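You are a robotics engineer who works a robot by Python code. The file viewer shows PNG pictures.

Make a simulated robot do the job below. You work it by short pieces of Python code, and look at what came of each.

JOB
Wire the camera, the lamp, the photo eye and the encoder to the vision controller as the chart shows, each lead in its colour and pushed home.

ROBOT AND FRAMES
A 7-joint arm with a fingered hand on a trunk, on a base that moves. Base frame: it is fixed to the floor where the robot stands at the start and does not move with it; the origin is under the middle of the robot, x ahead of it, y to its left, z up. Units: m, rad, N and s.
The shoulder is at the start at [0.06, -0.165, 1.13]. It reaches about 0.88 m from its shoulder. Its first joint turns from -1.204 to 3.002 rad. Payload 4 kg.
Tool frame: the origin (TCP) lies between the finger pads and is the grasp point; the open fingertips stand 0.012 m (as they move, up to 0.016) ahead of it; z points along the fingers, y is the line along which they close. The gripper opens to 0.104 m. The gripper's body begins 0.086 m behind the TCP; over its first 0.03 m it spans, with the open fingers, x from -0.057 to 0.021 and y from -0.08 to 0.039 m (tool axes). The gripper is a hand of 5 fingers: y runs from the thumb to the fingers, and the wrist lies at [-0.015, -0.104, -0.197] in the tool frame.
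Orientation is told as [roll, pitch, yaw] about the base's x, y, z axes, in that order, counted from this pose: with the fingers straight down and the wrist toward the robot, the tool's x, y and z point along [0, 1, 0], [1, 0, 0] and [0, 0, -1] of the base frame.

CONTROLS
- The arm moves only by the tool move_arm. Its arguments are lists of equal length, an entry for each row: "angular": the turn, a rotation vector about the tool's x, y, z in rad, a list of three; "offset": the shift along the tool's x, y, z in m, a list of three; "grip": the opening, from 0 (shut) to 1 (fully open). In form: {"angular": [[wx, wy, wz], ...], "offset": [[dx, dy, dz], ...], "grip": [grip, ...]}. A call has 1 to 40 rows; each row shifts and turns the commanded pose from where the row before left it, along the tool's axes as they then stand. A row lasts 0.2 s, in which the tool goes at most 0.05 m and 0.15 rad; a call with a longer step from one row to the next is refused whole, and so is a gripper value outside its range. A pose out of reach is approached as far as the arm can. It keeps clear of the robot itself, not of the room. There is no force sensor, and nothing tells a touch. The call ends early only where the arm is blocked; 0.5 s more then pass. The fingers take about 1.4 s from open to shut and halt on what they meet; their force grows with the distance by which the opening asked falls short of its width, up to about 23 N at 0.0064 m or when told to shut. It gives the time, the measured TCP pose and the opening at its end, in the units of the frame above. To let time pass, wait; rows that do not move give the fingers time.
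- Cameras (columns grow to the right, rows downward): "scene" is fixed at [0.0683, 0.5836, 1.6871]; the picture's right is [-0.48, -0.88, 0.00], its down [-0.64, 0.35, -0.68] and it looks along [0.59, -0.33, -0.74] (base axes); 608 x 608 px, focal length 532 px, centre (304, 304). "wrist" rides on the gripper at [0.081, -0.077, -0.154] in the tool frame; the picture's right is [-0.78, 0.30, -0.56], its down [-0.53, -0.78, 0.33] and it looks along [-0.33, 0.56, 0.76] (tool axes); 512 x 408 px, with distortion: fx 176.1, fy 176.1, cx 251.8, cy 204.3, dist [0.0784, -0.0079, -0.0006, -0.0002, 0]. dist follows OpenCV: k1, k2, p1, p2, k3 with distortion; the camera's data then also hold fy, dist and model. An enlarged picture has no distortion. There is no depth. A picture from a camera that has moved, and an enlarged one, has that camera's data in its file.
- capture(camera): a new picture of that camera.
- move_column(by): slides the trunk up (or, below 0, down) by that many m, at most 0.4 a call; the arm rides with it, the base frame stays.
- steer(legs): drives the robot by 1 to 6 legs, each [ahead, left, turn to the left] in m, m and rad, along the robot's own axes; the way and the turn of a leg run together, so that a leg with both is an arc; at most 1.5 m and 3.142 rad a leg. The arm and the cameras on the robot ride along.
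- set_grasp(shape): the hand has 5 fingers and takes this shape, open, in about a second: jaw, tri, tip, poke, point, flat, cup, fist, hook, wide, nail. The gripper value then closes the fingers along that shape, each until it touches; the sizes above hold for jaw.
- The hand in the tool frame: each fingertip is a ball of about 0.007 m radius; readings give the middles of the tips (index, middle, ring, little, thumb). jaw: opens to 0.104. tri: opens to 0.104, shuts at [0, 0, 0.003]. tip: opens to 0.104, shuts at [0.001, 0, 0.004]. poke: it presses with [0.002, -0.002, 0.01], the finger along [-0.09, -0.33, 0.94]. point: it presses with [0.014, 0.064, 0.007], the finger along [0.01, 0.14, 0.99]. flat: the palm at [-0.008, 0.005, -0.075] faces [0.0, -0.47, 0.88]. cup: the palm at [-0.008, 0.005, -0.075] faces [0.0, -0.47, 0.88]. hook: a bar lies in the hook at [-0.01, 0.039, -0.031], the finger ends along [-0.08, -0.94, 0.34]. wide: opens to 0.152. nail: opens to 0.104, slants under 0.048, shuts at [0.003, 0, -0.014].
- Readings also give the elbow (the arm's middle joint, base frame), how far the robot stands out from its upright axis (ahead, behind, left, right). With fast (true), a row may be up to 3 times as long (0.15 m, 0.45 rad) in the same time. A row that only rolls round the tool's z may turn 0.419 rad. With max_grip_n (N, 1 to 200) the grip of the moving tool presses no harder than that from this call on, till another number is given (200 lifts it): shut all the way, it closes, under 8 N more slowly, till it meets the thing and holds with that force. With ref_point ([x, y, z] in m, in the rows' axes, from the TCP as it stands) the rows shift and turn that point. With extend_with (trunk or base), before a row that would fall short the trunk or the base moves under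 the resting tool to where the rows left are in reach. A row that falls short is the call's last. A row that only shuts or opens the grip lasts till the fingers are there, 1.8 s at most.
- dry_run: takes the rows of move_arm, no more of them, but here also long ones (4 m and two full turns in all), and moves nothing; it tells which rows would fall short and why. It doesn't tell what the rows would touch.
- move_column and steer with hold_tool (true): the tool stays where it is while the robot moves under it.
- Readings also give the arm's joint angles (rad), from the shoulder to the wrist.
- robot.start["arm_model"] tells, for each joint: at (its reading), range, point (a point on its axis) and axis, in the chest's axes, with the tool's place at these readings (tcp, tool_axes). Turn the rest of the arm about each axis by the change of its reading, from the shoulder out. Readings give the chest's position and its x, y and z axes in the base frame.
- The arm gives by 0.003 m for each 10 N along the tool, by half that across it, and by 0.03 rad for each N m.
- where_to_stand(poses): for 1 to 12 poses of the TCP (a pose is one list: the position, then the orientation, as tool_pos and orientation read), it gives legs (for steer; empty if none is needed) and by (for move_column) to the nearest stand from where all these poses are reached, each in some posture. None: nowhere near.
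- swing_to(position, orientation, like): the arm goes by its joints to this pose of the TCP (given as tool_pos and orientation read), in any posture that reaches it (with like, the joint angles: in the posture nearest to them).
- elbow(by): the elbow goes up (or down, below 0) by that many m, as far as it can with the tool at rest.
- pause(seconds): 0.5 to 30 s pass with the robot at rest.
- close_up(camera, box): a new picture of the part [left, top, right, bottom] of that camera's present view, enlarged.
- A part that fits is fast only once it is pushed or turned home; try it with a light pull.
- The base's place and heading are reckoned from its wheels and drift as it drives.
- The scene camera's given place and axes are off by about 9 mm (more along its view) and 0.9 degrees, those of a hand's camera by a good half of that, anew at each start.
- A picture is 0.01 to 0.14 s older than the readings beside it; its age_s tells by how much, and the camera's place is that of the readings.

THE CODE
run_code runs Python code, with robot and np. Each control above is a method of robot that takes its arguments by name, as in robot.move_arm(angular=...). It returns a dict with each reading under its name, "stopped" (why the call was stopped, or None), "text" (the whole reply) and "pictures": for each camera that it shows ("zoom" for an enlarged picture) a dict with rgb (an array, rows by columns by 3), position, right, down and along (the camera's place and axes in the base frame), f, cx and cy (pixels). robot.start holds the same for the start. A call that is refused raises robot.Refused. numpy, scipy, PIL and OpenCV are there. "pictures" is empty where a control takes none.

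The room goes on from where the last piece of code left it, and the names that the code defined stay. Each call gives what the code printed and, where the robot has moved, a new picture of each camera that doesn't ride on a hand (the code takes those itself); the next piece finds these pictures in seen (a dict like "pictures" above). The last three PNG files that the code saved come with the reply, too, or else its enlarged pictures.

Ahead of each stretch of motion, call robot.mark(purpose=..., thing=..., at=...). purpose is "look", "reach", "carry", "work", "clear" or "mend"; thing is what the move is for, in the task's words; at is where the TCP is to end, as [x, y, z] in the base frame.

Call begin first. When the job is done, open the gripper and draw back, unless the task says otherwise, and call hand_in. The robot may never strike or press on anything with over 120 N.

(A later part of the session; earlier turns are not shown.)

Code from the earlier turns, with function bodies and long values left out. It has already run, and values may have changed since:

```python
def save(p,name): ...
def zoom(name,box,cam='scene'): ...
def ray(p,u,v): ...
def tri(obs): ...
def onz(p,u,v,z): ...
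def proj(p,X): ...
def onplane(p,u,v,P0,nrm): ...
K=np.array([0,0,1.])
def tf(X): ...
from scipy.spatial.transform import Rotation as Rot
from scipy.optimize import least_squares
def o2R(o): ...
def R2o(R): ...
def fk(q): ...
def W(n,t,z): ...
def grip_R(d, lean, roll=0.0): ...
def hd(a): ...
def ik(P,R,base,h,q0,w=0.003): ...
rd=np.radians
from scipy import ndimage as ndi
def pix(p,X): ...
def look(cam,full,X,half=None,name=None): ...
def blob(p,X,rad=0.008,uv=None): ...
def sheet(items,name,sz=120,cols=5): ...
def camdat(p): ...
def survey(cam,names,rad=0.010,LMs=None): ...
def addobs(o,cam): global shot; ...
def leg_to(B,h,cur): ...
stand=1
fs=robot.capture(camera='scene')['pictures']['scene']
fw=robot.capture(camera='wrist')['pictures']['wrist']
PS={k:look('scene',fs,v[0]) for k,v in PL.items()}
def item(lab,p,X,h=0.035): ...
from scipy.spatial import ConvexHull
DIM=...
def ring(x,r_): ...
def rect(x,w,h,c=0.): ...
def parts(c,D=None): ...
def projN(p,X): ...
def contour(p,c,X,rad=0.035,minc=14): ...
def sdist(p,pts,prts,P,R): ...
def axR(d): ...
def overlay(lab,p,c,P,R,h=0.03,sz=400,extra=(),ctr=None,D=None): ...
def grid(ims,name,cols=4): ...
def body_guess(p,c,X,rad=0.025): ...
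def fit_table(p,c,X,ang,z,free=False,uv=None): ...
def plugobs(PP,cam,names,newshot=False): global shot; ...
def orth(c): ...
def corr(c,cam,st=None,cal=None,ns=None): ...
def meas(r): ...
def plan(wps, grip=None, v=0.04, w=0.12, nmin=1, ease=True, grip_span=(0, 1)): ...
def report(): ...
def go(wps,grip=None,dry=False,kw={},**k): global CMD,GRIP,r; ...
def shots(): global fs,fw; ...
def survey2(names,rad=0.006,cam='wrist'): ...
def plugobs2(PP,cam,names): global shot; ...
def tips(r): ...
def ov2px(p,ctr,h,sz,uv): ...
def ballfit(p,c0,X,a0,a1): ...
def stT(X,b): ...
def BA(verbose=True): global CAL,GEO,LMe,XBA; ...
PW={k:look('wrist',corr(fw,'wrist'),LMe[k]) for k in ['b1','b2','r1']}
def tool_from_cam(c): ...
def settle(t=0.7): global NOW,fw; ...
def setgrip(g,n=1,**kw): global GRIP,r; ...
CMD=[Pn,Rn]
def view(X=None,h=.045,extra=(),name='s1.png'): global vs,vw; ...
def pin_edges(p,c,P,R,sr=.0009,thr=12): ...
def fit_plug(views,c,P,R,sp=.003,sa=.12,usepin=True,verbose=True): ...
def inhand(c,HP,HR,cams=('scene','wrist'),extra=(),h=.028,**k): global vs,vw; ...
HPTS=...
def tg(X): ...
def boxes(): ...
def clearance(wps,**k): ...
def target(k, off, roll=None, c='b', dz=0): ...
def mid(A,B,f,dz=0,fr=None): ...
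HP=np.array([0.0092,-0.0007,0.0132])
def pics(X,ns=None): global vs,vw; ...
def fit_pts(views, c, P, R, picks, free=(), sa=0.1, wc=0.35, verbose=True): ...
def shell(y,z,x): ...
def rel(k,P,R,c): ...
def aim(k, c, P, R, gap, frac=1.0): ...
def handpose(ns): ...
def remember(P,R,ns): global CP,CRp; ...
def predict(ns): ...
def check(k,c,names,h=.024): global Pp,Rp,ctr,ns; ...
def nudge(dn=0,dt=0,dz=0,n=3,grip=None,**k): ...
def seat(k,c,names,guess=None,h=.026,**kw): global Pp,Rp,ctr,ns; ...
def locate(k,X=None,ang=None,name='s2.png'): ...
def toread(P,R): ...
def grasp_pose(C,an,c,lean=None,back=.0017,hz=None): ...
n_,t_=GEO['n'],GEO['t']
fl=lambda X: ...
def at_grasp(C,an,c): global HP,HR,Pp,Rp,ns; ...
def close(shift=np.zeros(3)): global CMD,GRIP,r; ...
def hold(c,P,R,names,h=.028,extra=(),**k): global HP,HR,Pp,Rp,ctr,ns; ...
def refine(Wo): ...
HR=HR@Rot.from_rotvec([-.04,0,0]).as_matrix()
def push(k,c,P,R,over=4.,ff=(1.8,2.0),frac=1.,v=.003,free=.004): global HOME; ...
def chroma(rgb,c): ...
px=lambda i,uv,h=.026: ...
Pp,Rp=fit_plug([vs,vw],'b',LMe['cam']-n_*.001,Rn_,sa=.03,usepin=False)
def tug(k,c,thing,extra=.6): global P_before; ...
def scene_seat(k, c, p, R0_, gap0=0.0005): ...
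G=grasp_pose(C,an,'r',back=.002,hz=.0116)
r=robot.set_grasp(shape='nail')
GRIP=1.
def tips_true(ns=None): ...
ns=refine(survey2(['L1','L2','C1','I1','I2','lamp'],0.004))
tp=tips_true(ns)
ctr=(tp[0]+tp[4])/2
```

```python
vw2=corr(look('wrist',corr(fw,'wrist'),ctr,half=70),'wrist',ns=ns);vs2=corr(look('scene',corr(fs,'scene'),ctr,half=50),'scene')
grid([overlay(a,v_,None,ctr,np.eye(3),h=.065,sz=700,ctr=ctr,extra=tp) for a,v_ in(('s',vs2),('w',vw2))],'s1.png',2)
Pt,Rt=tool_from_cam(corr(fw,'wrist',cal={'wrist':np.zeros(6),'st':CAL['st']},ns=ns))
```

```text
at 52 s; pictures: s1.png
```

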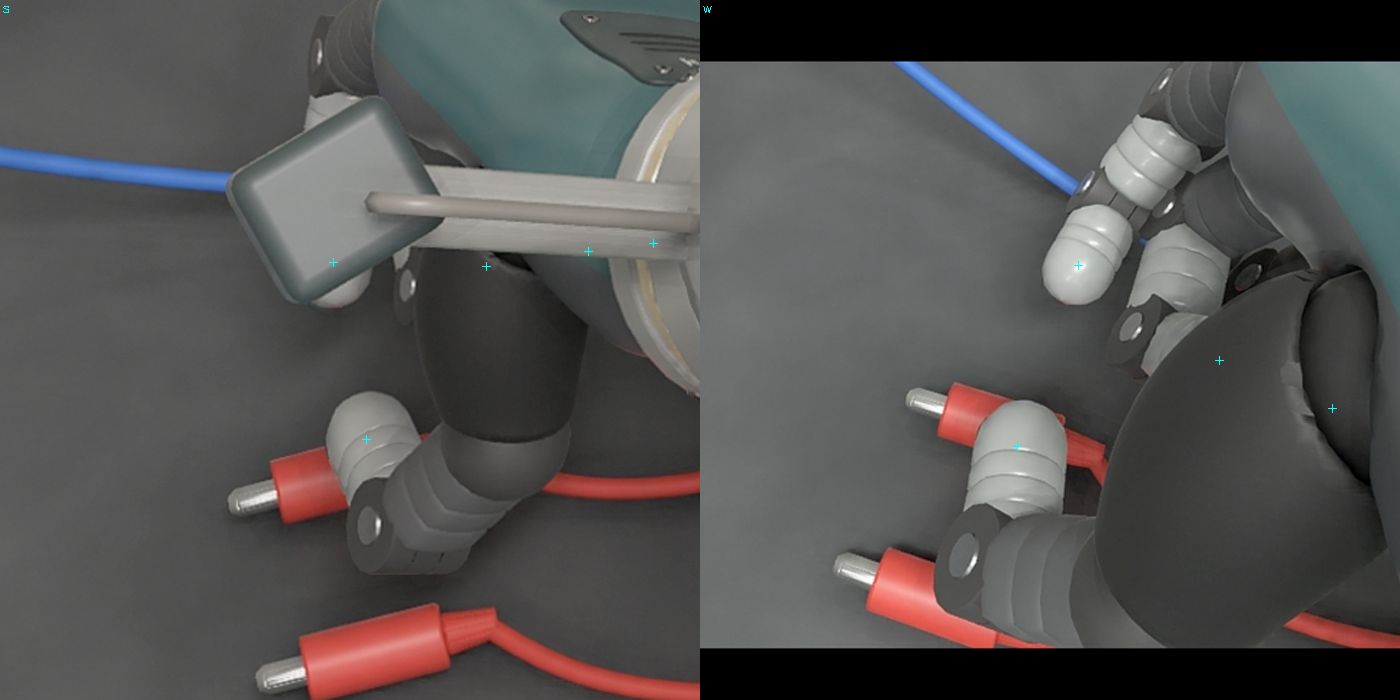

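```python
q2=lambda i,uv:ov2px((vs2,vw2)[i],ctr,.065,700,(uv[0]-700*i,uv[1]))
for nm,a,b in [('thumb IP cap',(369,525),(963,554)),('index PIP cap',(317,52),(1162,82)),('middle DIP cap',(406,287),(1131,326)),('thumb tip',(371,436),(1021,447))]:
    X,e=tri([(vs2,*q2(0,a)),(vw2,*q2(1,b))]);print(nm,Rt.T@(X-Pt),np.round(e,4))
for x_ in(.010,.012,.014):
    print(x_,[Rt.T@(onplane(vw2,*q2(1,uv),Pt+Rt[:,0]*x_,Rt[:,0])-Pt) for uv in[(963,554),(1083,187),(1162,82)]])
```

```text
thumb IP cap [ 0.0089 -0.0424 -0.0203] [0. 0.]
index PIP cap [ 0.0097  0.0502 -0.0371] [0. 0.]
middle DIP cap [-0.0037  0.0039 -0.0286] [0.0003 0.0003]
thumb tip [ 0.0032 -0.021  -0.0165] [0.0001 0.0001]
0.01 [array([ 0.01  , -0.0429, -0.0223]), array([ 0.01  ,  0.0311, -0.02  ]), array([ 0.01  ,  0.0494, -0.0378])]
0.012 [array([ 0.012 , -0.044 , -0.0263]), array([ 0.012 ,  0.0278, -0.0241]), array([ 0.012 ,  0.0455, -0.0413])]
0.014 [array([ 0.014 , -0.0451, -0.0304]), array([ 0.014 ,  0.0244, -0.0282]), array([ 0.014 ,  0.0416, -0.0449])]
at 52 s; pictures: none, as the robot has not moved
```

```python
def true_tool(ns): return tool_from_cam(corr(fw,'wrist',cal={'wrist':np.zeros(6),'st':CAL['st']},ns=ns))
Pt,Rt=true_tool(ns);OFFS=toread(Pt,Rt)[0]-CMD[0];print('true-cmd',tf(OFFS)*1e3)
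TIPM=np.array([.003,-.0007,-.0145]);thn=rd(11)
HPTS_TIP=HPTS.copy()
HPTS=np.array([[.003,.010,-.0145,.007],[.003,-.011,-.0145,.0085],[.002,-.033,-.022,.0095],[.003,.021,-.022,.0075],[.003,.040,-.039,.009],[.008,.032,-.07,.009],[-.01,.032,-.04,.009],[-.028,.031,-.042,.009],[-.046,.028,-.05,.009],[-.049,.031,-.075,.009],[-.01,.004,-.0286,.008],[-.027,.003,-.037,.008],[-.042,.0,-.044,.008],[.003,-.035,-.06,.018],[0,-.04,-.10,.024],[-.015,-.072,-.153,.045],[-.015,-.104,-.197,.05],[.081,-.077,-.154,.025]])
def nail_pose(C,an,side=0.,back=.0005,hz=.0075,lean=None):
    d=hd(an);R=grip_R(d,thn if lean is None else lean);X=C-d*back+np.cross(K,d)*side;X[2]=GEO['zt']+hz
    P,R=toread(X-R@TIPM,R);return P-OFFS,R
C,an=locate('r2');C1_,an1=locate('r1',name='s3.png')
G=nail_pose(C,an,side=.0015);H=(G[0]+K*.024,G[1])
wps=[H,G];clearance(wps);go(wps,dry=True)
```

```text
true-cmd [-1.3288  0.5863 -0.8267]
r2 [0.6715 0.2932 0.8562] 56.315075717799225 0.09377013082916712
r1 [0.7112 0.2843 0.8562] 58.354360984994166 0.21499766577765686
{'table': (-0.0002, 4, 1)}
5 rows every row is in reach
fingertips at the last pose, as now bent (base frame): [[0.543, 0.506, 0.857], [0.516, 0.493, 0.887], [0.51, 0.477, 0.893], [0.506, 0.466, 0.897], [0.505, 0.514, 0.858]]
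at 52 s; pictures: scene, s2.png, w.png, s3.png
```

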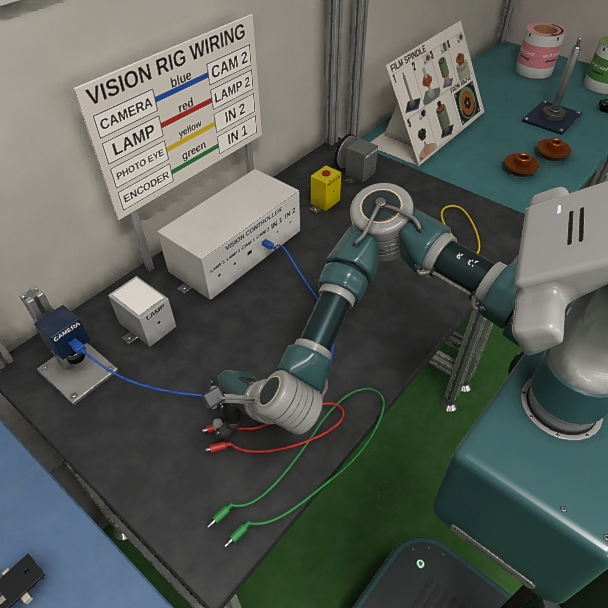

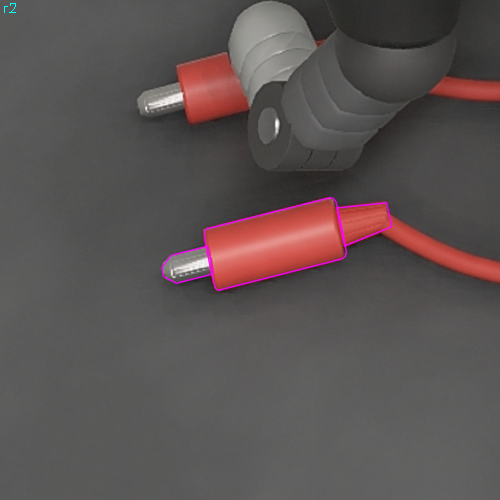

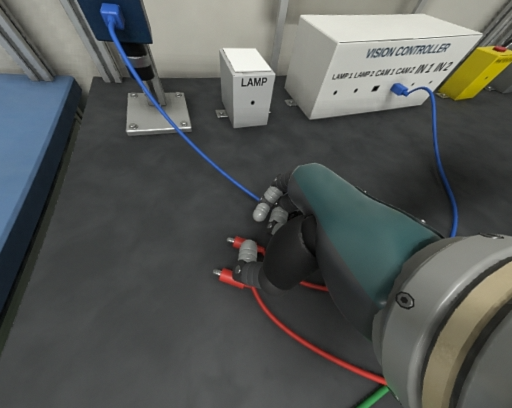

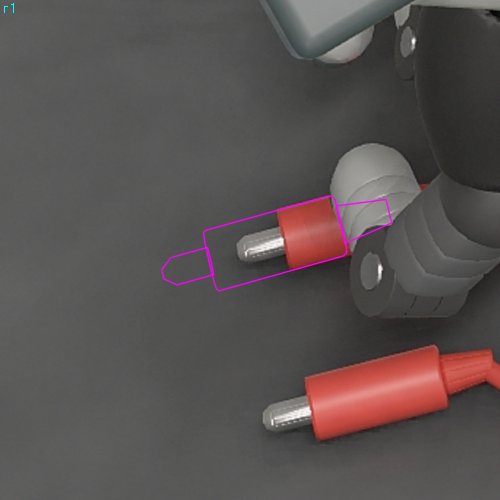

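```python
robot.mark(purpose='reach',thing='red lead, plug for the lamp',at=fl(G[0]))
go([H,(G[0]+K*.006,G[1]),G],grip=.2,grip_span=(0,.3),v=.012);settle()
def at_nail(C,an,c,names=['L1','L2','C1','I1','I2','lamp','eye','enc']):
    global Pp,Rp,ns,DL
    ns=refine(survey2(names,0.005));Rp=axR(hd(an));Pp=C+Rp[:,0]*DIM[c]['L']/2;pics(C,ns)
    Pt,Rt=true_tool(ns);ft=tips_true(ns);m=Pt+Rt@TIPM;DL=Rp.T@(m-C)
    print('true-cmd',tf(toread(Pt,Rt)[0]-CMD[0])*1e3,'tips z',ft[[0,4],2]-GEO['zt'],'pinch - plug (along, left, up) mm',DL*1e3)
    grid([overlay(a,v_,c,Pp,Rp,h=.04,sz=600,ctr=C) for a,v_ in(('s',vs),('w',vw)) if v_],'s1.png',2)
at_nail(C,an,'r')
```

```text
t 54.6 stop None tcp [0.6711 0.2926 0.8429] err mm [-0.6494  0.0363 -0.6886] rot [0.0025 0.0019 0.0026] gap 0.022 
  q [1.471, -0.058, -1.768, 1.737, -2.262, 1.775, -0.682] idx [0.0028, 0.018, -0.0135] th [0.0039, -0.0197, -0.0151] chest z 1.1296
settled [0.6704 0.2917 0.8427] err mm [-1.4376 -0.8561 -0.9   ] rot [0.0006 0.0015 0.0046]
refine ['L1', 'L2', 'C1', 'I1', 'lamp', 'eye', 'enc'] [-0.0755  1.8337  0.4125  0.0815 -0.7353 -0.5615] res 1.0
true-cmd [-0.7898  0.8347 -0.4448] tips z [0.0068 0.0087] pinch - plug (along, left, up) mm [0.0047 1.1773 1.7825]
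at 55 s; pictures: scene, sheet.png, w.png, s1.png
```

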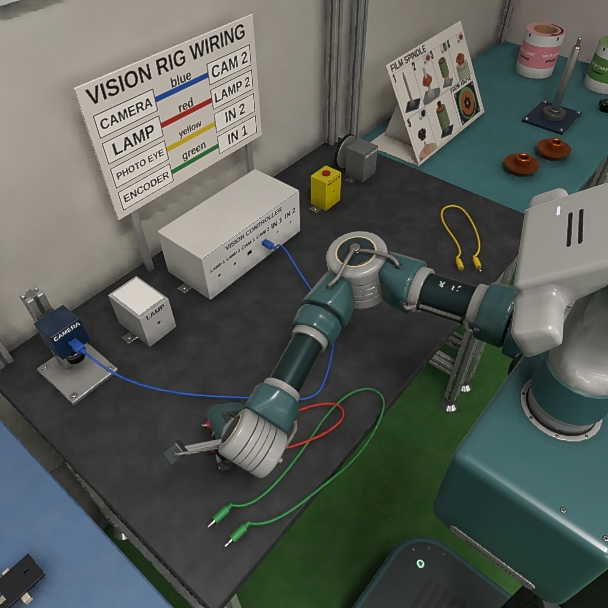

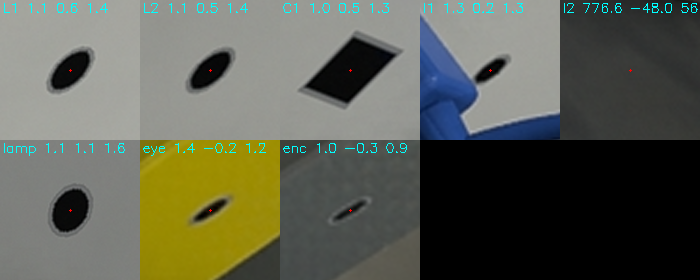

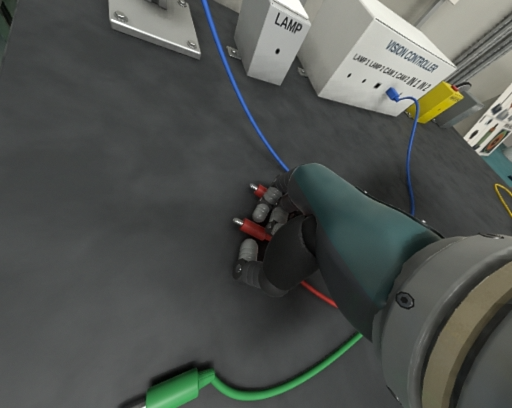

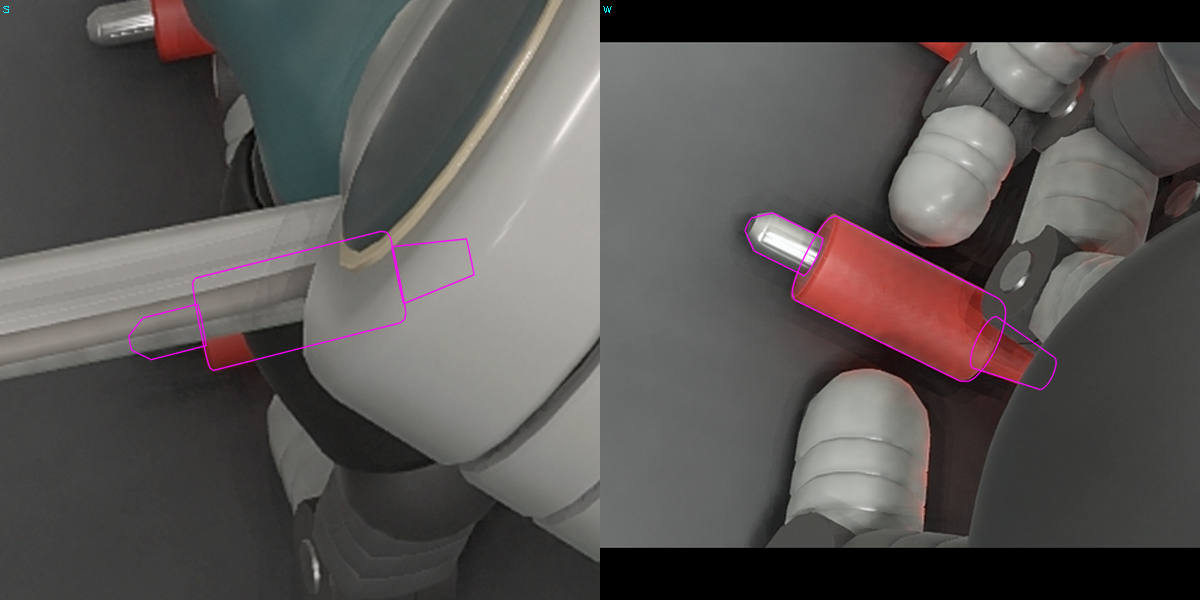

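```python
def close_nail(shift,force=5):
    global r,GRIP,CMD
    Rb=Rot.from_rotvec([0,0,CAL['st'].get(stand,np.zeros(3))[2]]).as_matrix();shift=Rb.T@shift
    r=robot.move_arm(angular=[[0,0,0]]*2,offset=[fl(CMD[1].T@shift),[0,0,0]],grip=[GRIP,0.],max_grip_n=force);GRIP=0.;CMD=[CMD[0]+shift,CMD[1]];report();settle()
def hold(c,P,R,names,h=.028,extra=(),cams='sw',**k):
    global ns,Pp,Rp,HP,HR,ctr
    ns=refine(survey2(names,0.004))
    if P is None: P,R=predict(ns)
    ctr=P.copy();pics(ctr,ns)
    Pp,Rp=fit_plug([v_ for a,v_ in zip('sw',(vs,vw)) if v_ and a in cams],c,P,R,**k);remember(Pp,Rp,ns)
    Pt,Rt=true_tool(ns);HP=Rt.T@(Pp-Pt);HR=Rt.T@Rp
    print('in tool: face',HP,'axis',HR[:,0],'centre',HP-HR[:,0]*DIM[c]['L']/2,'true-cmd',tf(toread(Pt,Rt)[0]-CMD[0])*1e3)
    grid([overlay(n_,v_,c_,Pp,Rp,h=h,sz=600,ctr=ctr,extra=extra if c_ else()) for c_ in(None,c) for n_,v_ in(('s',vs),('w',vw)) if v_],'s1.png',2)
close_nail(-Rp[:,1]*.0008-K*.001)
hold('r',Pp,Rp,['L1','L2','C1','lamp'],cams='w',sa=.1);print(tf(Pp),tf(Rp[:,0]))
```

```text
t 56.0 stop None tcp [0.6711 0.2925 0.8429] err mm [-1.3503  0.3864  0.3114] rot [0.0025 0.0019 0.0046] gap 0.0102 
  q [1.447, -0.051, -1.751, 1.735, -2.286, 1.791, -0.702] idx [0.0023, 0.0106, -0.014] th [0.0018, -0.0152, -0.015] chest z 1.1299
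settled [0.6717 0.2921 0.8437] err mm [-0.7752 -0.0175  1.1433] rot [-0.0001 -0.0008  0.0061]
refine ['L1', 'L2', 'C1', 'lamp'] [-0.2674  0.5634 -0.4227  0.4448  0.906  -0.1476] res 0.3
fit pts [205] [34] med 0.068 shift mm [-1.7493  1.3343  0.2803] turn deg [ 0.0002  4.112  -0.9666]
in tool: face [ 0.0158 -0.0021 -0.0094] axis [0.965  0.0228 0.2612] centre [ 0.003  -0.0024 -0.0129] true-cmd [-0.9546  0.7211  0.6317]
[0.6772 0.3054 0.8555] [ 0.5671  0.8205 -0.0717]
at 56 s; pictures: scene, sheet.png, w.png, s1.png
```

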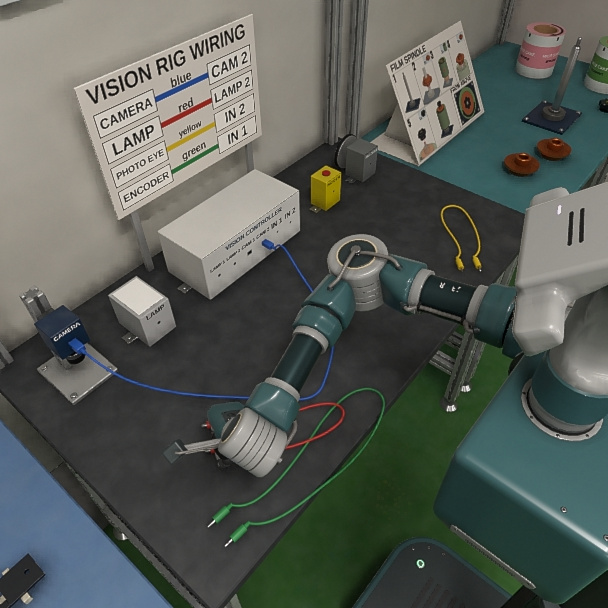

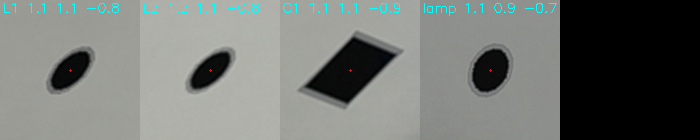

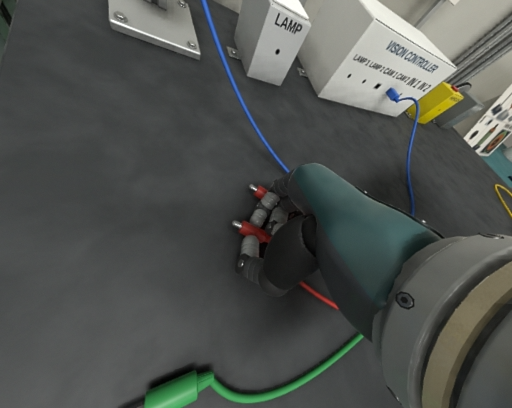

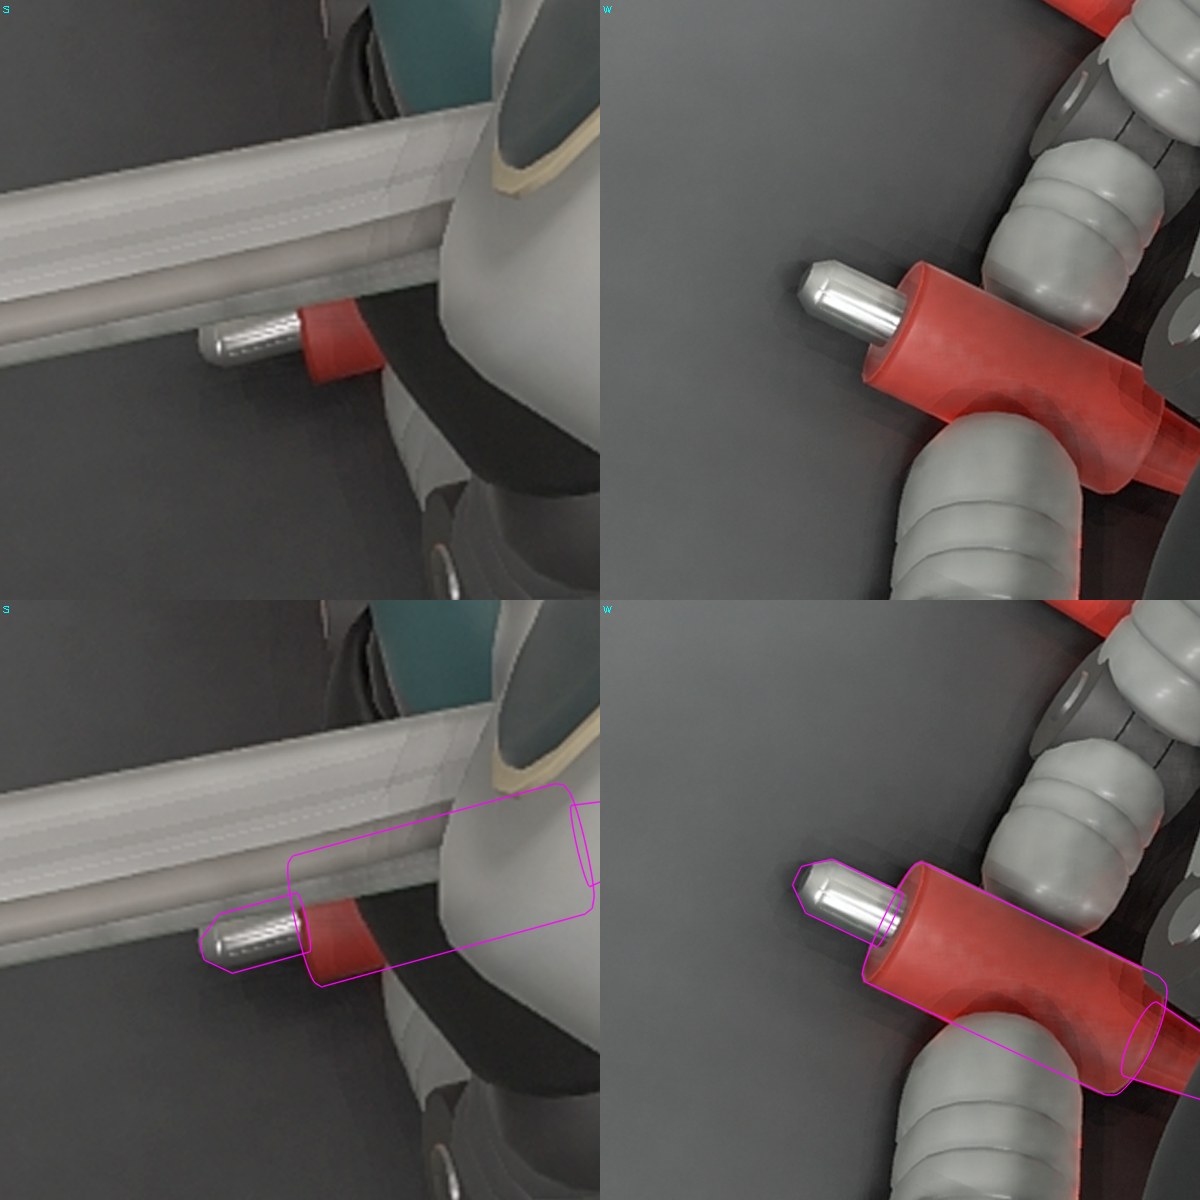

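```python
vw_table=vw
robot.mark(purpose='carry',thing='red lead to the lamp',at=fl(target('lamp',0,rd(60),'r')[0]))
go([(CMD[0]+K*.024,CMD[1])],v=.008,ease=False);settle()
hold('r',None,None,['L1','L2','C1','lamp'],cams='w',sa=.1);print(tf(Pp),tf(Rp[:,0]))
```

```text
t 57.1 stop None tcp [0.6703 0.2926 0.8651] err mm [-2.1342  0.5749 -1.4886] rot [0.0042 0.0008 0.0046] gap 0.0077 
  q [1.426, -0.042, -1.669, 1.756, -2.306, 1.864, -0.747] idx [0.0026, 0.0105, -0.0133] th [0.0031, -0.0127, -0.0155] chest z 1.1308
settled [0.6708 0.2909 0.8662] err mm [-1.6504 -1.1295 -0.3662] rot [0.0007 0.0002 0.0058]
refine ['L1', 'L2', 'C1', 'lamp'] [-1.0228  1.9017 -0.1944  0.3266  0.6857 -0.5585] res 0.3
fit pts [219] [26] med 0.075 shift mm [ 0.4049 -0.4296 -0.7991] turn deg [ 0.0002 -0.4317  0.8517]
in tool: face [ 0.0155 -0.0018 -0.0088] axis [0.9672 0.0079 0.254 ] centre [ 0.0027 -0.0019 -0.0121] true-cmd [-2.0722  1.0808 -0.6269]
[0.6764 0.3054 0.8775] [ 0.5556  0.829  -0.0641]
at 57 s; pictures: scene, sheet.png, w.png, s1.png
```

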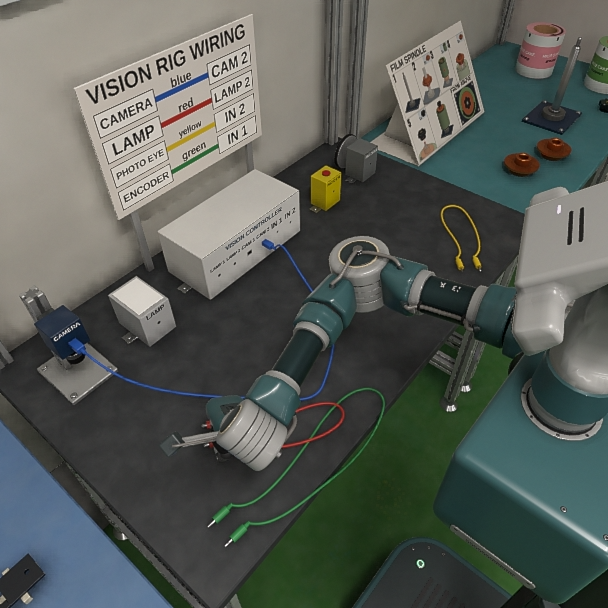

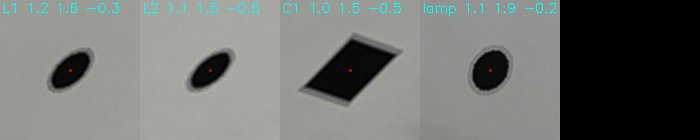

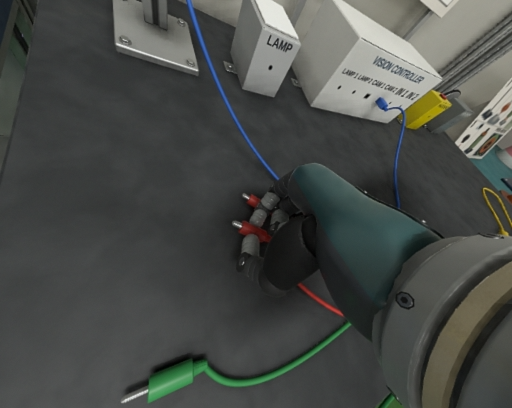

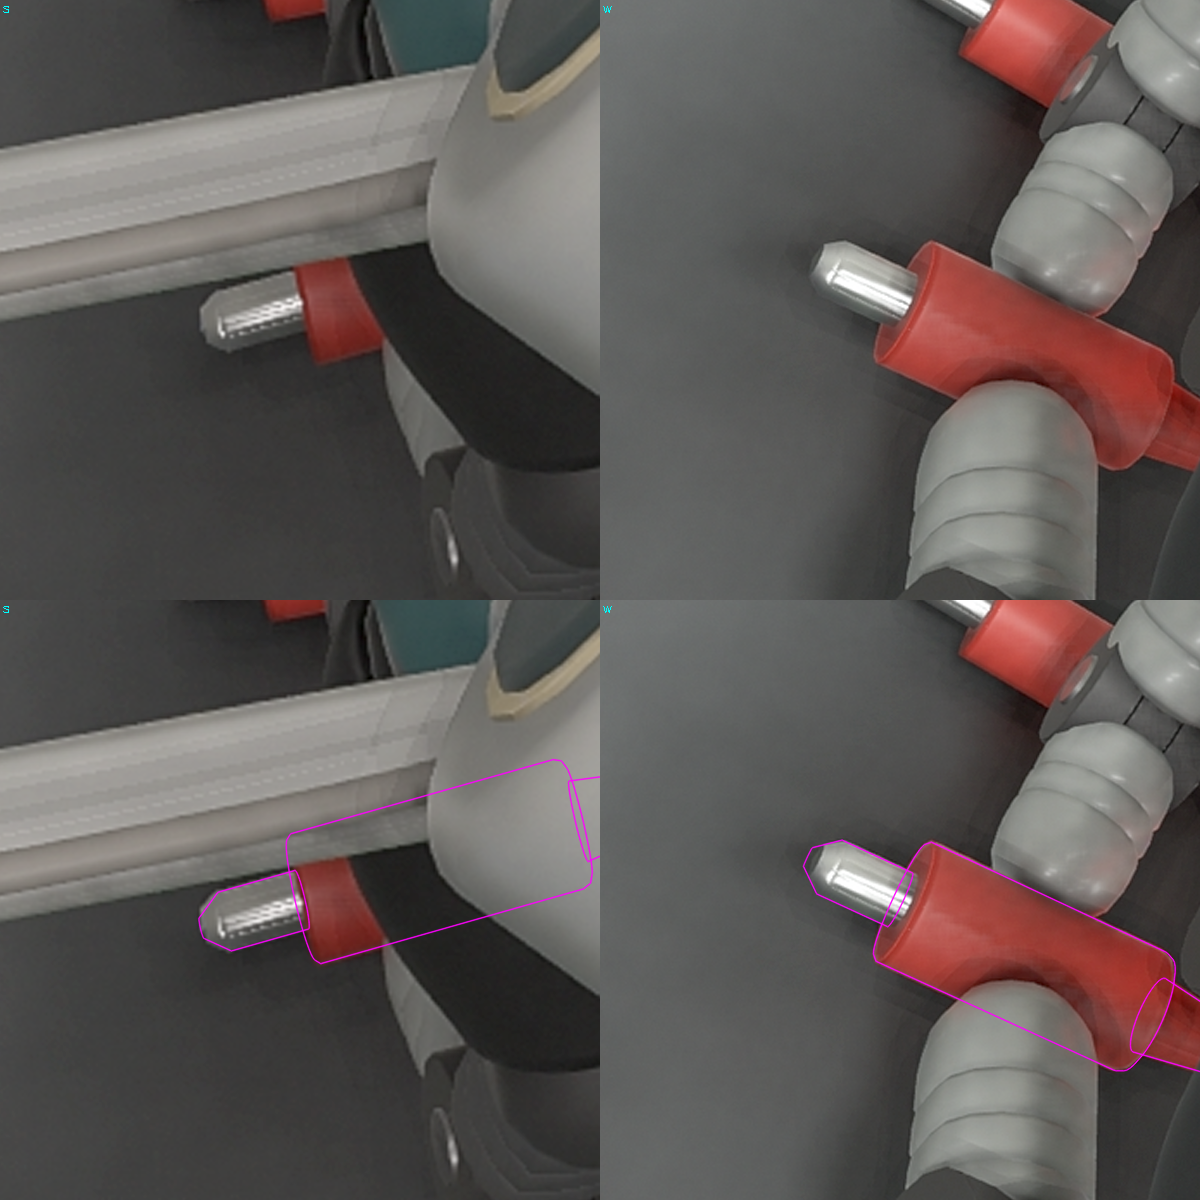

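```python
def pin_edges(p,c,P,R,sr=.0009,thr=12,D=None):
    body,rel_,pin=parts(c,D);sc_=p['f']/((P-p['position'])@p['along'])
    q=projN(p,pin@R.T+P);q=q[ConvexHull(q).vertices];q=np.vstack([q,q[:1]])
    L_=np.r_[0,np.cumsum(np.linalg.norm(np.diff(q,axis=0),axis=1))];ss=np.arange(0,L_[-1],.0004*sc_)
    pts=np.c_[np.interp(ss,L_,q[:,0]),np.interp(ss,L_,q[:,1])];j=np.clip(np.searchsorted(L_,ss,'right')-1,0,len(q)-2);e=q[j+1]-q[j];nr=np.c_[e[:,1],-e[:,0]]/np.linalg.norm(e,axis=1)[:,None]
    ok=sdist(p,pts,[body],P,R)>.001*sc_;im=ndi.gaussian_filter(p['rgb'].astype(float).mean(2),.6);out=[]
    rr=np.linspace(sr,-sr,41)*sc_
    for a,m_ in zip(pts[ok],nr[ok]):
        xy=a+np.outer(rr,m_);v=ndi.map_coordinates(im,[xy[:,1]-.5,xy[:,0]-.5],order=1,mode='nearest');dv=np.abs(v-v[0])
        if dv.max()<thr: continue
        i=np.argmax(dv>thr);g=np.abs(np.gradient(v))
        while i<len(g)-2 and g[i+1]>g[i]: i+=1
        while i>1 and g[i-1]>g[i]: i-=1
        if 2<i<38: out.append(xy[i])
    return np.array(out).reshape(-1,2),sc_
for c in 'rgy': DIM[c].update(tl=.002,tr=DIM[c]['rp']*.45)
_parts0=parts
def parts(c,D=None):
    D=D or DIM[c];b,rl,pn=_parts0(c,D)
    if c!='b': pn=np.vstack([ring(0,D['rp']),ring(D['lp']-D['tl'],D['rp']),ring(D['lp'],D['tr'])])
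    return b,rl,pn
def caldims(items,c,free):
    # items: (picture, centre guess, angle) of plugs lying on the table
    x=np.zeros(3*len(items)+len(free));cs=[contour(p,c,C,.026) for p,C,a in items]
    def un(x,i):
        D=dict(DIM[c])
        for j,k in enumerate(free): D[k]+=x[3*len(items)+j]*1e-3
        p,C,a=items[i];R=axR(hd(a+x[3*i+2]*3));C=np.r_[C[:2]+x[3*i:3*i+2]*1e-3,GEO['zt']+D['R']];return C+R[:,0]*D['L']/2,R,D
    for it,lim in enumerate((.002,.0008,.0005,.0004,.0004)):
        S=[]
        for i,(p,C,a) in enumerate(items):
            P,R,D=un(x,i);pts,s_=cs[i];pr=parts(c,D)
            S.append((pts[(np.abs(sdist(p,pts,pr[:2],P,R))/s_<lim)&(sdist(p,pts,pr[2:],P,R)/s_>.0008)],pin_edges(p,c,P,R,D=D)[0] if it else np.zeros((0,2))))
        def f(x):
            o=[]
            for i,(p,C,a) in enumerate(items):
                P,R,D=un(x,i);pr=parts(c,D);o.append(sdist(p,S[i][0],pr[:2],P,R)/cs[i][1]*1e3)
                if len(S[i][1]): o.append(sdist(p,S[i][1],pr[2:],P,R)/cs[i][1]*1e3)
            return np.r_[np.concatenate(o),x*.05]
        o=least_squares(f,x,loss='cauchy',f_scale=.12);x=o.x
    print(c,{k:round(un(x,0)[2][k]*1e3,2) for k in free},np.median(abs(o.fun)))
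    return un(x,0)[2],[overlay(c,items[i][0],c,*un(x,i)[:2],h=.025,sz=400,D=un(x,i)[2]) for i in range(len(items))]
pg=corr(look('wrist',corr(fw,'wrist'),LMe['g1']),'wrist',ns=ns)
Dg,i1=caldims([(pg,LMe['g1'],87),(corr(PS['g1'],'scene'),LMe['g1'],87)],'g',['R','L','rp','lp','tl','tr'])
Dr,i2=caldims([(vw_table,LMe['r2']+W(-.001,.001,0),56),(corr(PW['r1'],'wrist'),LMe['r1'],56.4),(corr(PS['r1'],'scene'),LMe['r1'],56.4)],'r',['R','L','rp','lp','tl','tr'])
grid(i1+i2,'s1.png',3)
SEG=[(0,3),(3,4),(4,5),(1,2),(2,13),(13,14),(14,15),(15,16),(5,14),(10,6),(11,7),(12,8),(7,9),(9,14),(17,17)]
def visible(P,R,X):
    o=corr(fs,'scene')['position'];d=(o-X)/np.linalg.norm(o-X);m=1
    for a,b in SEG:
        for u in np.linspace(0,1,8):
            h=HPTS[a]*(1-u)+HPTS[b]*u;q=P+R@h[:3]-X;m=min(m,np.linalg.norm(q-d*max(0,q@d))-h[3])
    return m
a=np.array([.978,.01,.208]);HR=axR(a/np.linalg.norm(a))
for k in ['lamp','L2','I1','I2','eye','enc']:
    print(k,[(ph,round(visible(*target(k,.0095+.003,rd(ph),'r'),LMe[k]-n_*.003)*1e3,1)) for ph in (0,30,45,55,62,70,78)])
```

```text
g {'R': np.float64(6.11), 'L': np.float64(26.24), 'rp': np.float64(1.44), 'lp': np.float64(13.28), 'tl': np.float64(0.81), 'tr': np.float64(1.1)} 0.04351046977658679
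r {'R': np.float64(6.14), 'L': np.float64(26.3), 'rp': np.float64(2.71), 'lp': np.float64(9.36), 'tl': np.float64(1.91), 'tr': np.float64(1.35)} 0.06603222947662486
lamp [(0, np.float64(-8.0)), (30, np.float64(-10.3)), (45, np.float64(-8.2)), (55, np.float64(-6.1)), (62, np.float64(-2.3)), (70, np.float64(1.3)), (78, np.float64(4.0))]
L2 [(0, np.float64(-12.1)), (30, np.float64(-8.5)), (45, np.float64(-4.3)), (55, np.float64(0.9)), (62, np.float64(3.7)), (70, np.float64(6.0)), (78, np.float64(7.5))]
I1 [(0, np.float64(-15.1)), (30, np.float64(-5.2)), (45, np.float64(-0.2)), (55, np.float64(4.3)), (62, np.float64(6.4)), (70, np.float64(7.9)), (78, np.float64(8.9))]
I2 [(0, np.float64(-14.3)), (30, np.float64(-4.7)), (45, np.float64(1.0)), (55, np.float64(5.2)), (62, np.float64(7.0)), (70, np.float64(8.4)), (78, np.float64(9.3))]
eye [(0, np.float64(-9.5)), (30, np.float64(-1.7)), (45, np.float64(4.7)), (55, np.float64(7.7)), (62, np.float64(8.9)), (70, np.float64(9.8)), (78, np.float64(10.6))]
enc [(0, np.float64(-5.7)), (30, np.float64(1.2)), (45, np.float64(7.2)), (55, np.float64(9.3)), (62, np.float64(10.2)), (70, np.float64(10.9)), (78, np.float64(11.7))]
at 57 s; pictures: s1.png
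```

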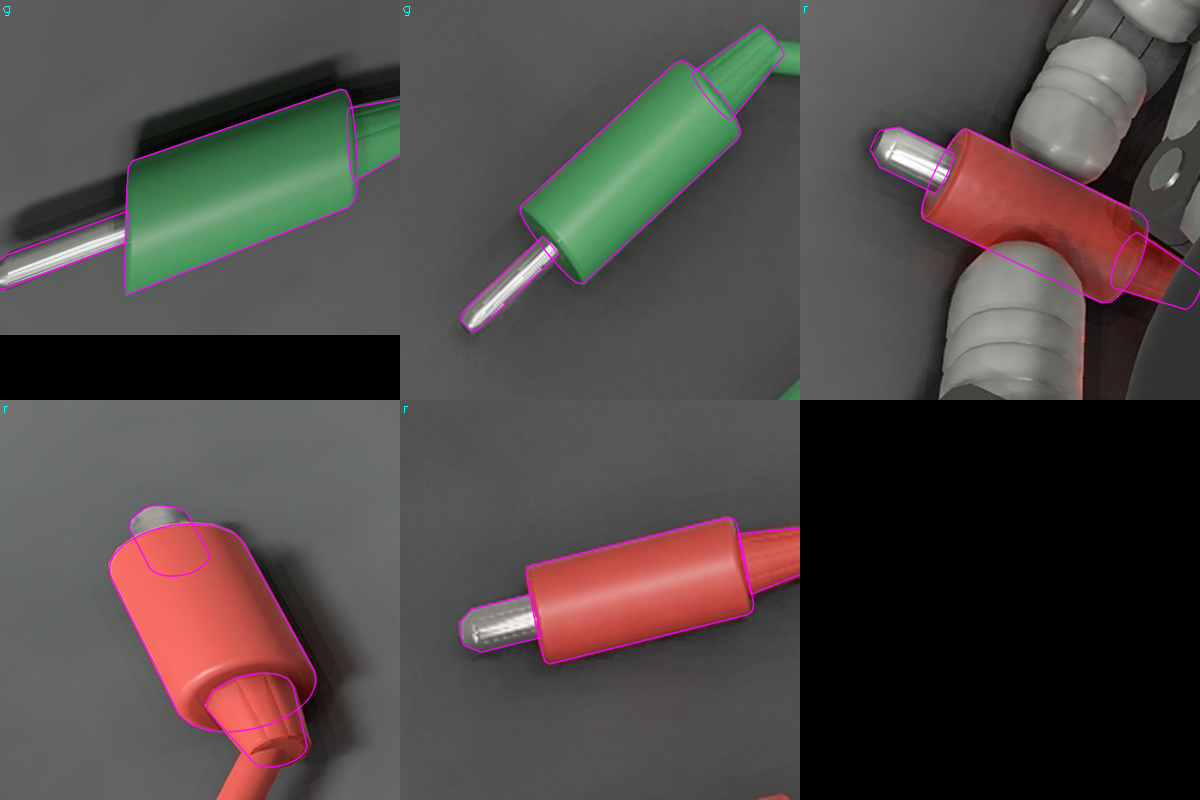

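```python
DIM['r'].update(R=.00612,L=.0263,rp=.00275,lp=.0093,tl=.0019,tr=.0013)
for c in 'gy': DIM[c].update(R=.00612,L=.0263,rp=.00172,lp=.0138,tl=.002,tr=.0005)
def parts(c,D=None):
    D=D or DIM[c];b,rl,pn=_parts0(c,D)
    if c!='b':
        R,L=D['R'],D['L'];b=np.vstack([ring(0,R-.0001),ring(-.0002,R),ring(-L+.001,R),ring(-L+.0003,R-.0003),ring(-L,R-.001)])
        pn=np.vstack([ring(0,D['rp']),ring(D['lp']-D['tl'],D['rp']),ring(D['lp'],D['tr'])])
    return b,rl,pn
def fit_plug(views,c,P,R,sp=.003,sa=.12,usepin=True,verbose=True,picks=()):
    P0,R0_=P.copy(),R.copy();L=DIM[c]['L'];C0=P0-R0_[:,0]*L/2
    def un(x): R=R0_@Rot.from_rotvec(x[3:]*.05).as_matrix();return C0+x[:3]*1e-3+R[:,0]*L/2,R
    cs=[contour(p,c,C0,.026) for p in views];x=np.zeros(6);prt=parts(c)
    for it,fs_ in enumerate((.6,.3,.2,.15,.12)):
        P,R=un(x);pe=[pin_edges(p,c,P,R) if (usepin and it>=2) else (np.zeros((0,2)),1) for p in views]
        sel=[pts[(np.abs(sdist(p,pts,prt[:2],P,R))/s_<(.0025,.0012,.0006,.0004,.0004)[it])&(sdist(p,pts,prt[2:],P,R)/s_>(.0006 if c!='b' else -1))] if len(pts) else pts for p,(pts,s_) in zip(views,cs)]
        def f(x):
            P,R=un(x);o=[np.zeros(0)]
            for p,pts,(_,s_),(ep,_2) in zip(views,sel,cs,pe):
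                if len(pts): o.append(sdist(p,pts,prt[:2],P,R)/s_*1e3)
                if len(ep): o.append(sdist(p,ep,prt[2:],P,R)/s_*1e3)
            for i,m,uv in picks: o.append(np.repeat((np.array(proj(views[i],P+R@m))-uv)/cs[i][1]*1e3*.6,40))
            pri=np.r_[x[:3]*1e-3/sp,x[3]*.05/(sa if c=='b' else .001),x[4:]*.05/sa]*.3
            return np.r_[np.concatenate(o),np.repeat(pri/3,9)]
        o=least_squares(f,x,loss='cauchy',f_scale=fs_);x=o.x
    P,R=un(x)
    if verbose: print('fit pts',[len(a) for a in sel],[len(a[0]) for a in pe],'med',np.median(abs(o.fun[:-54])).round(3),'shift mm',tf(x[:3]),'turn deg',np.degrees(x[3:]*.05))
    return P,R
hold('r',None,None,['L1','L2','C1','lamp'],cams='w',sa=.05)
def goal(k,c,gap,roll):
    P,R=toread(*target(k,DIM[c]['lp']+gap,roll,c));return P-OFFS,R
B=goal('lamp','r',.035,rd(70));A=(CMD[0],CMD[1])
M1=(W(.705,.235,.93),mid(A,B,.3)[1]);M2=(W(.80,.185,.935),mid(A,B,.8)[1])
wps=[M1,M2,B];clearance(wps+[goal('lamp','r',-.0093,rd(70))]);go(wps+[goal('lamp','r',-.015,rd(70))],dry=True)
```

```text
refine ['L1', 'L2', 'C1', 'lamp'] [-1.0265  1.9007 -0.1941  0.3221  0.684  -0.5532] res 0.4
fit pts [206] [36] med 0.067 shift mm [ 0.0275 -0.252  -0.3384] turn deg [ 0.0002 -0.9914  0.4235]
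in tool: face [ 0.0153 -0.0017 -0.0087] axis [0.9714 0.0005 0.2372] centre [ 0.0025 -0.0017 -0.0118] true-cmd [-2.0756  1.0806 -0.6262]
{'ctrl': (0.0275, 15, 17), 'lamp': (0.0036, 15, 1), 'table': (0.0065, 15, 4)}
16 rows every row is in reach
fingertips at the last pose, as now bent (base frame): [[0.804, 0.507, 0.884], [0.795, 0.47, 0.909], [0.78, 0.463, 0.913], [0.768, 0.455, 0.915], [0.801, 0.512, 0.907]]
at 57 s; pictures: scene, sheet.png, w.png, s1.png
```

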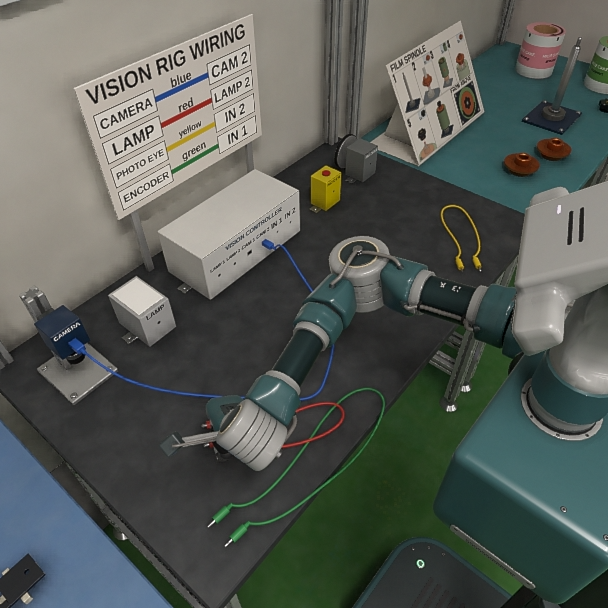

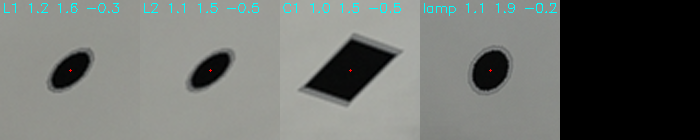

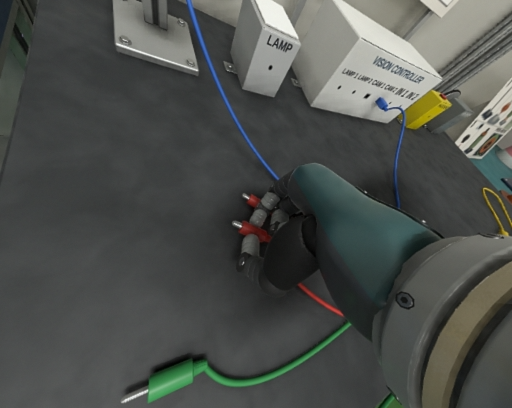

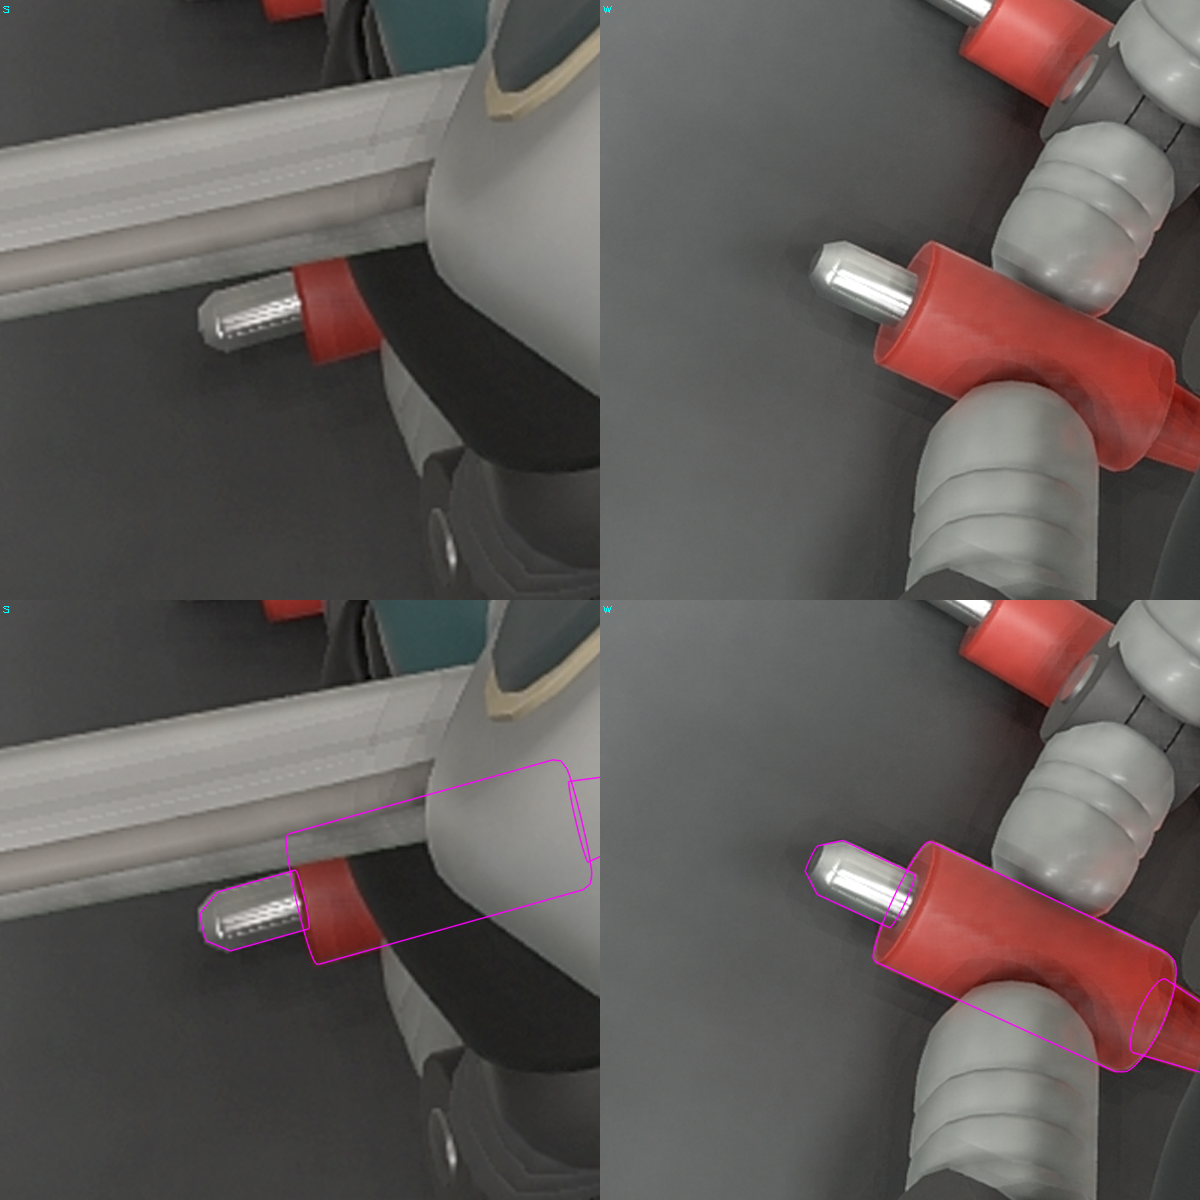

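```python
go(wps,v=.03);settle()
hold('r',None,None,['lamp','L1','L2','cam'][:3],sa=.06,extra=[LMe['lamp']],h=.04);rel('lamp',Pp,Rp,'r')
```

```text
t 60.8 stop None tcp [0.88   0.2072 0.8902] err mm [-1.8678  1.3728  0.2554] rot [ 0.0083 -0.0018  0.0047] gap 0.0074 
  q [1.206, 0.368, -1.166, 1.248, -1.712, 1.166, -0.641] idx [0.0031, 0.01, -0.0139] th [0.0022, -0.0127, -0.0151] chest z 1.1267
settled [0.8803 0.2045 0.8867] err mm [-1.586  -1.3574 -3.2903] rot [ 0.0025 -0.0034  0.005 ]
refine ['lamp'] [-0.1292  1.6641  1.5948  1.0729  0.1766 -0.0234] res 0.1
fit pts [86, 202] [14, 44] med 0.065 shift mm [-0.0855  0.4456  0.511 ] turn deg [-0.0001 -1.2816  3.6922]
in tool: face [ 0.0152 -0.0032 -0.0088] axis [ 0.9745 -0.0638  0.215 ] centre [ 0.0024 -0.0023 -0.0116] true-cmd [-1.0892  0.3865 -1.5647]
tip-socket mm [-34.8681   0.3504   1.3489] face-socket [-44.1439   0.2977   0.6811] axis [0.9974 0.0057 0.0718] z-axis [-0.0189 -0.9412  0.3373]
at 61 s; pictures: scene, sheet.png, w.png, s1.png
```

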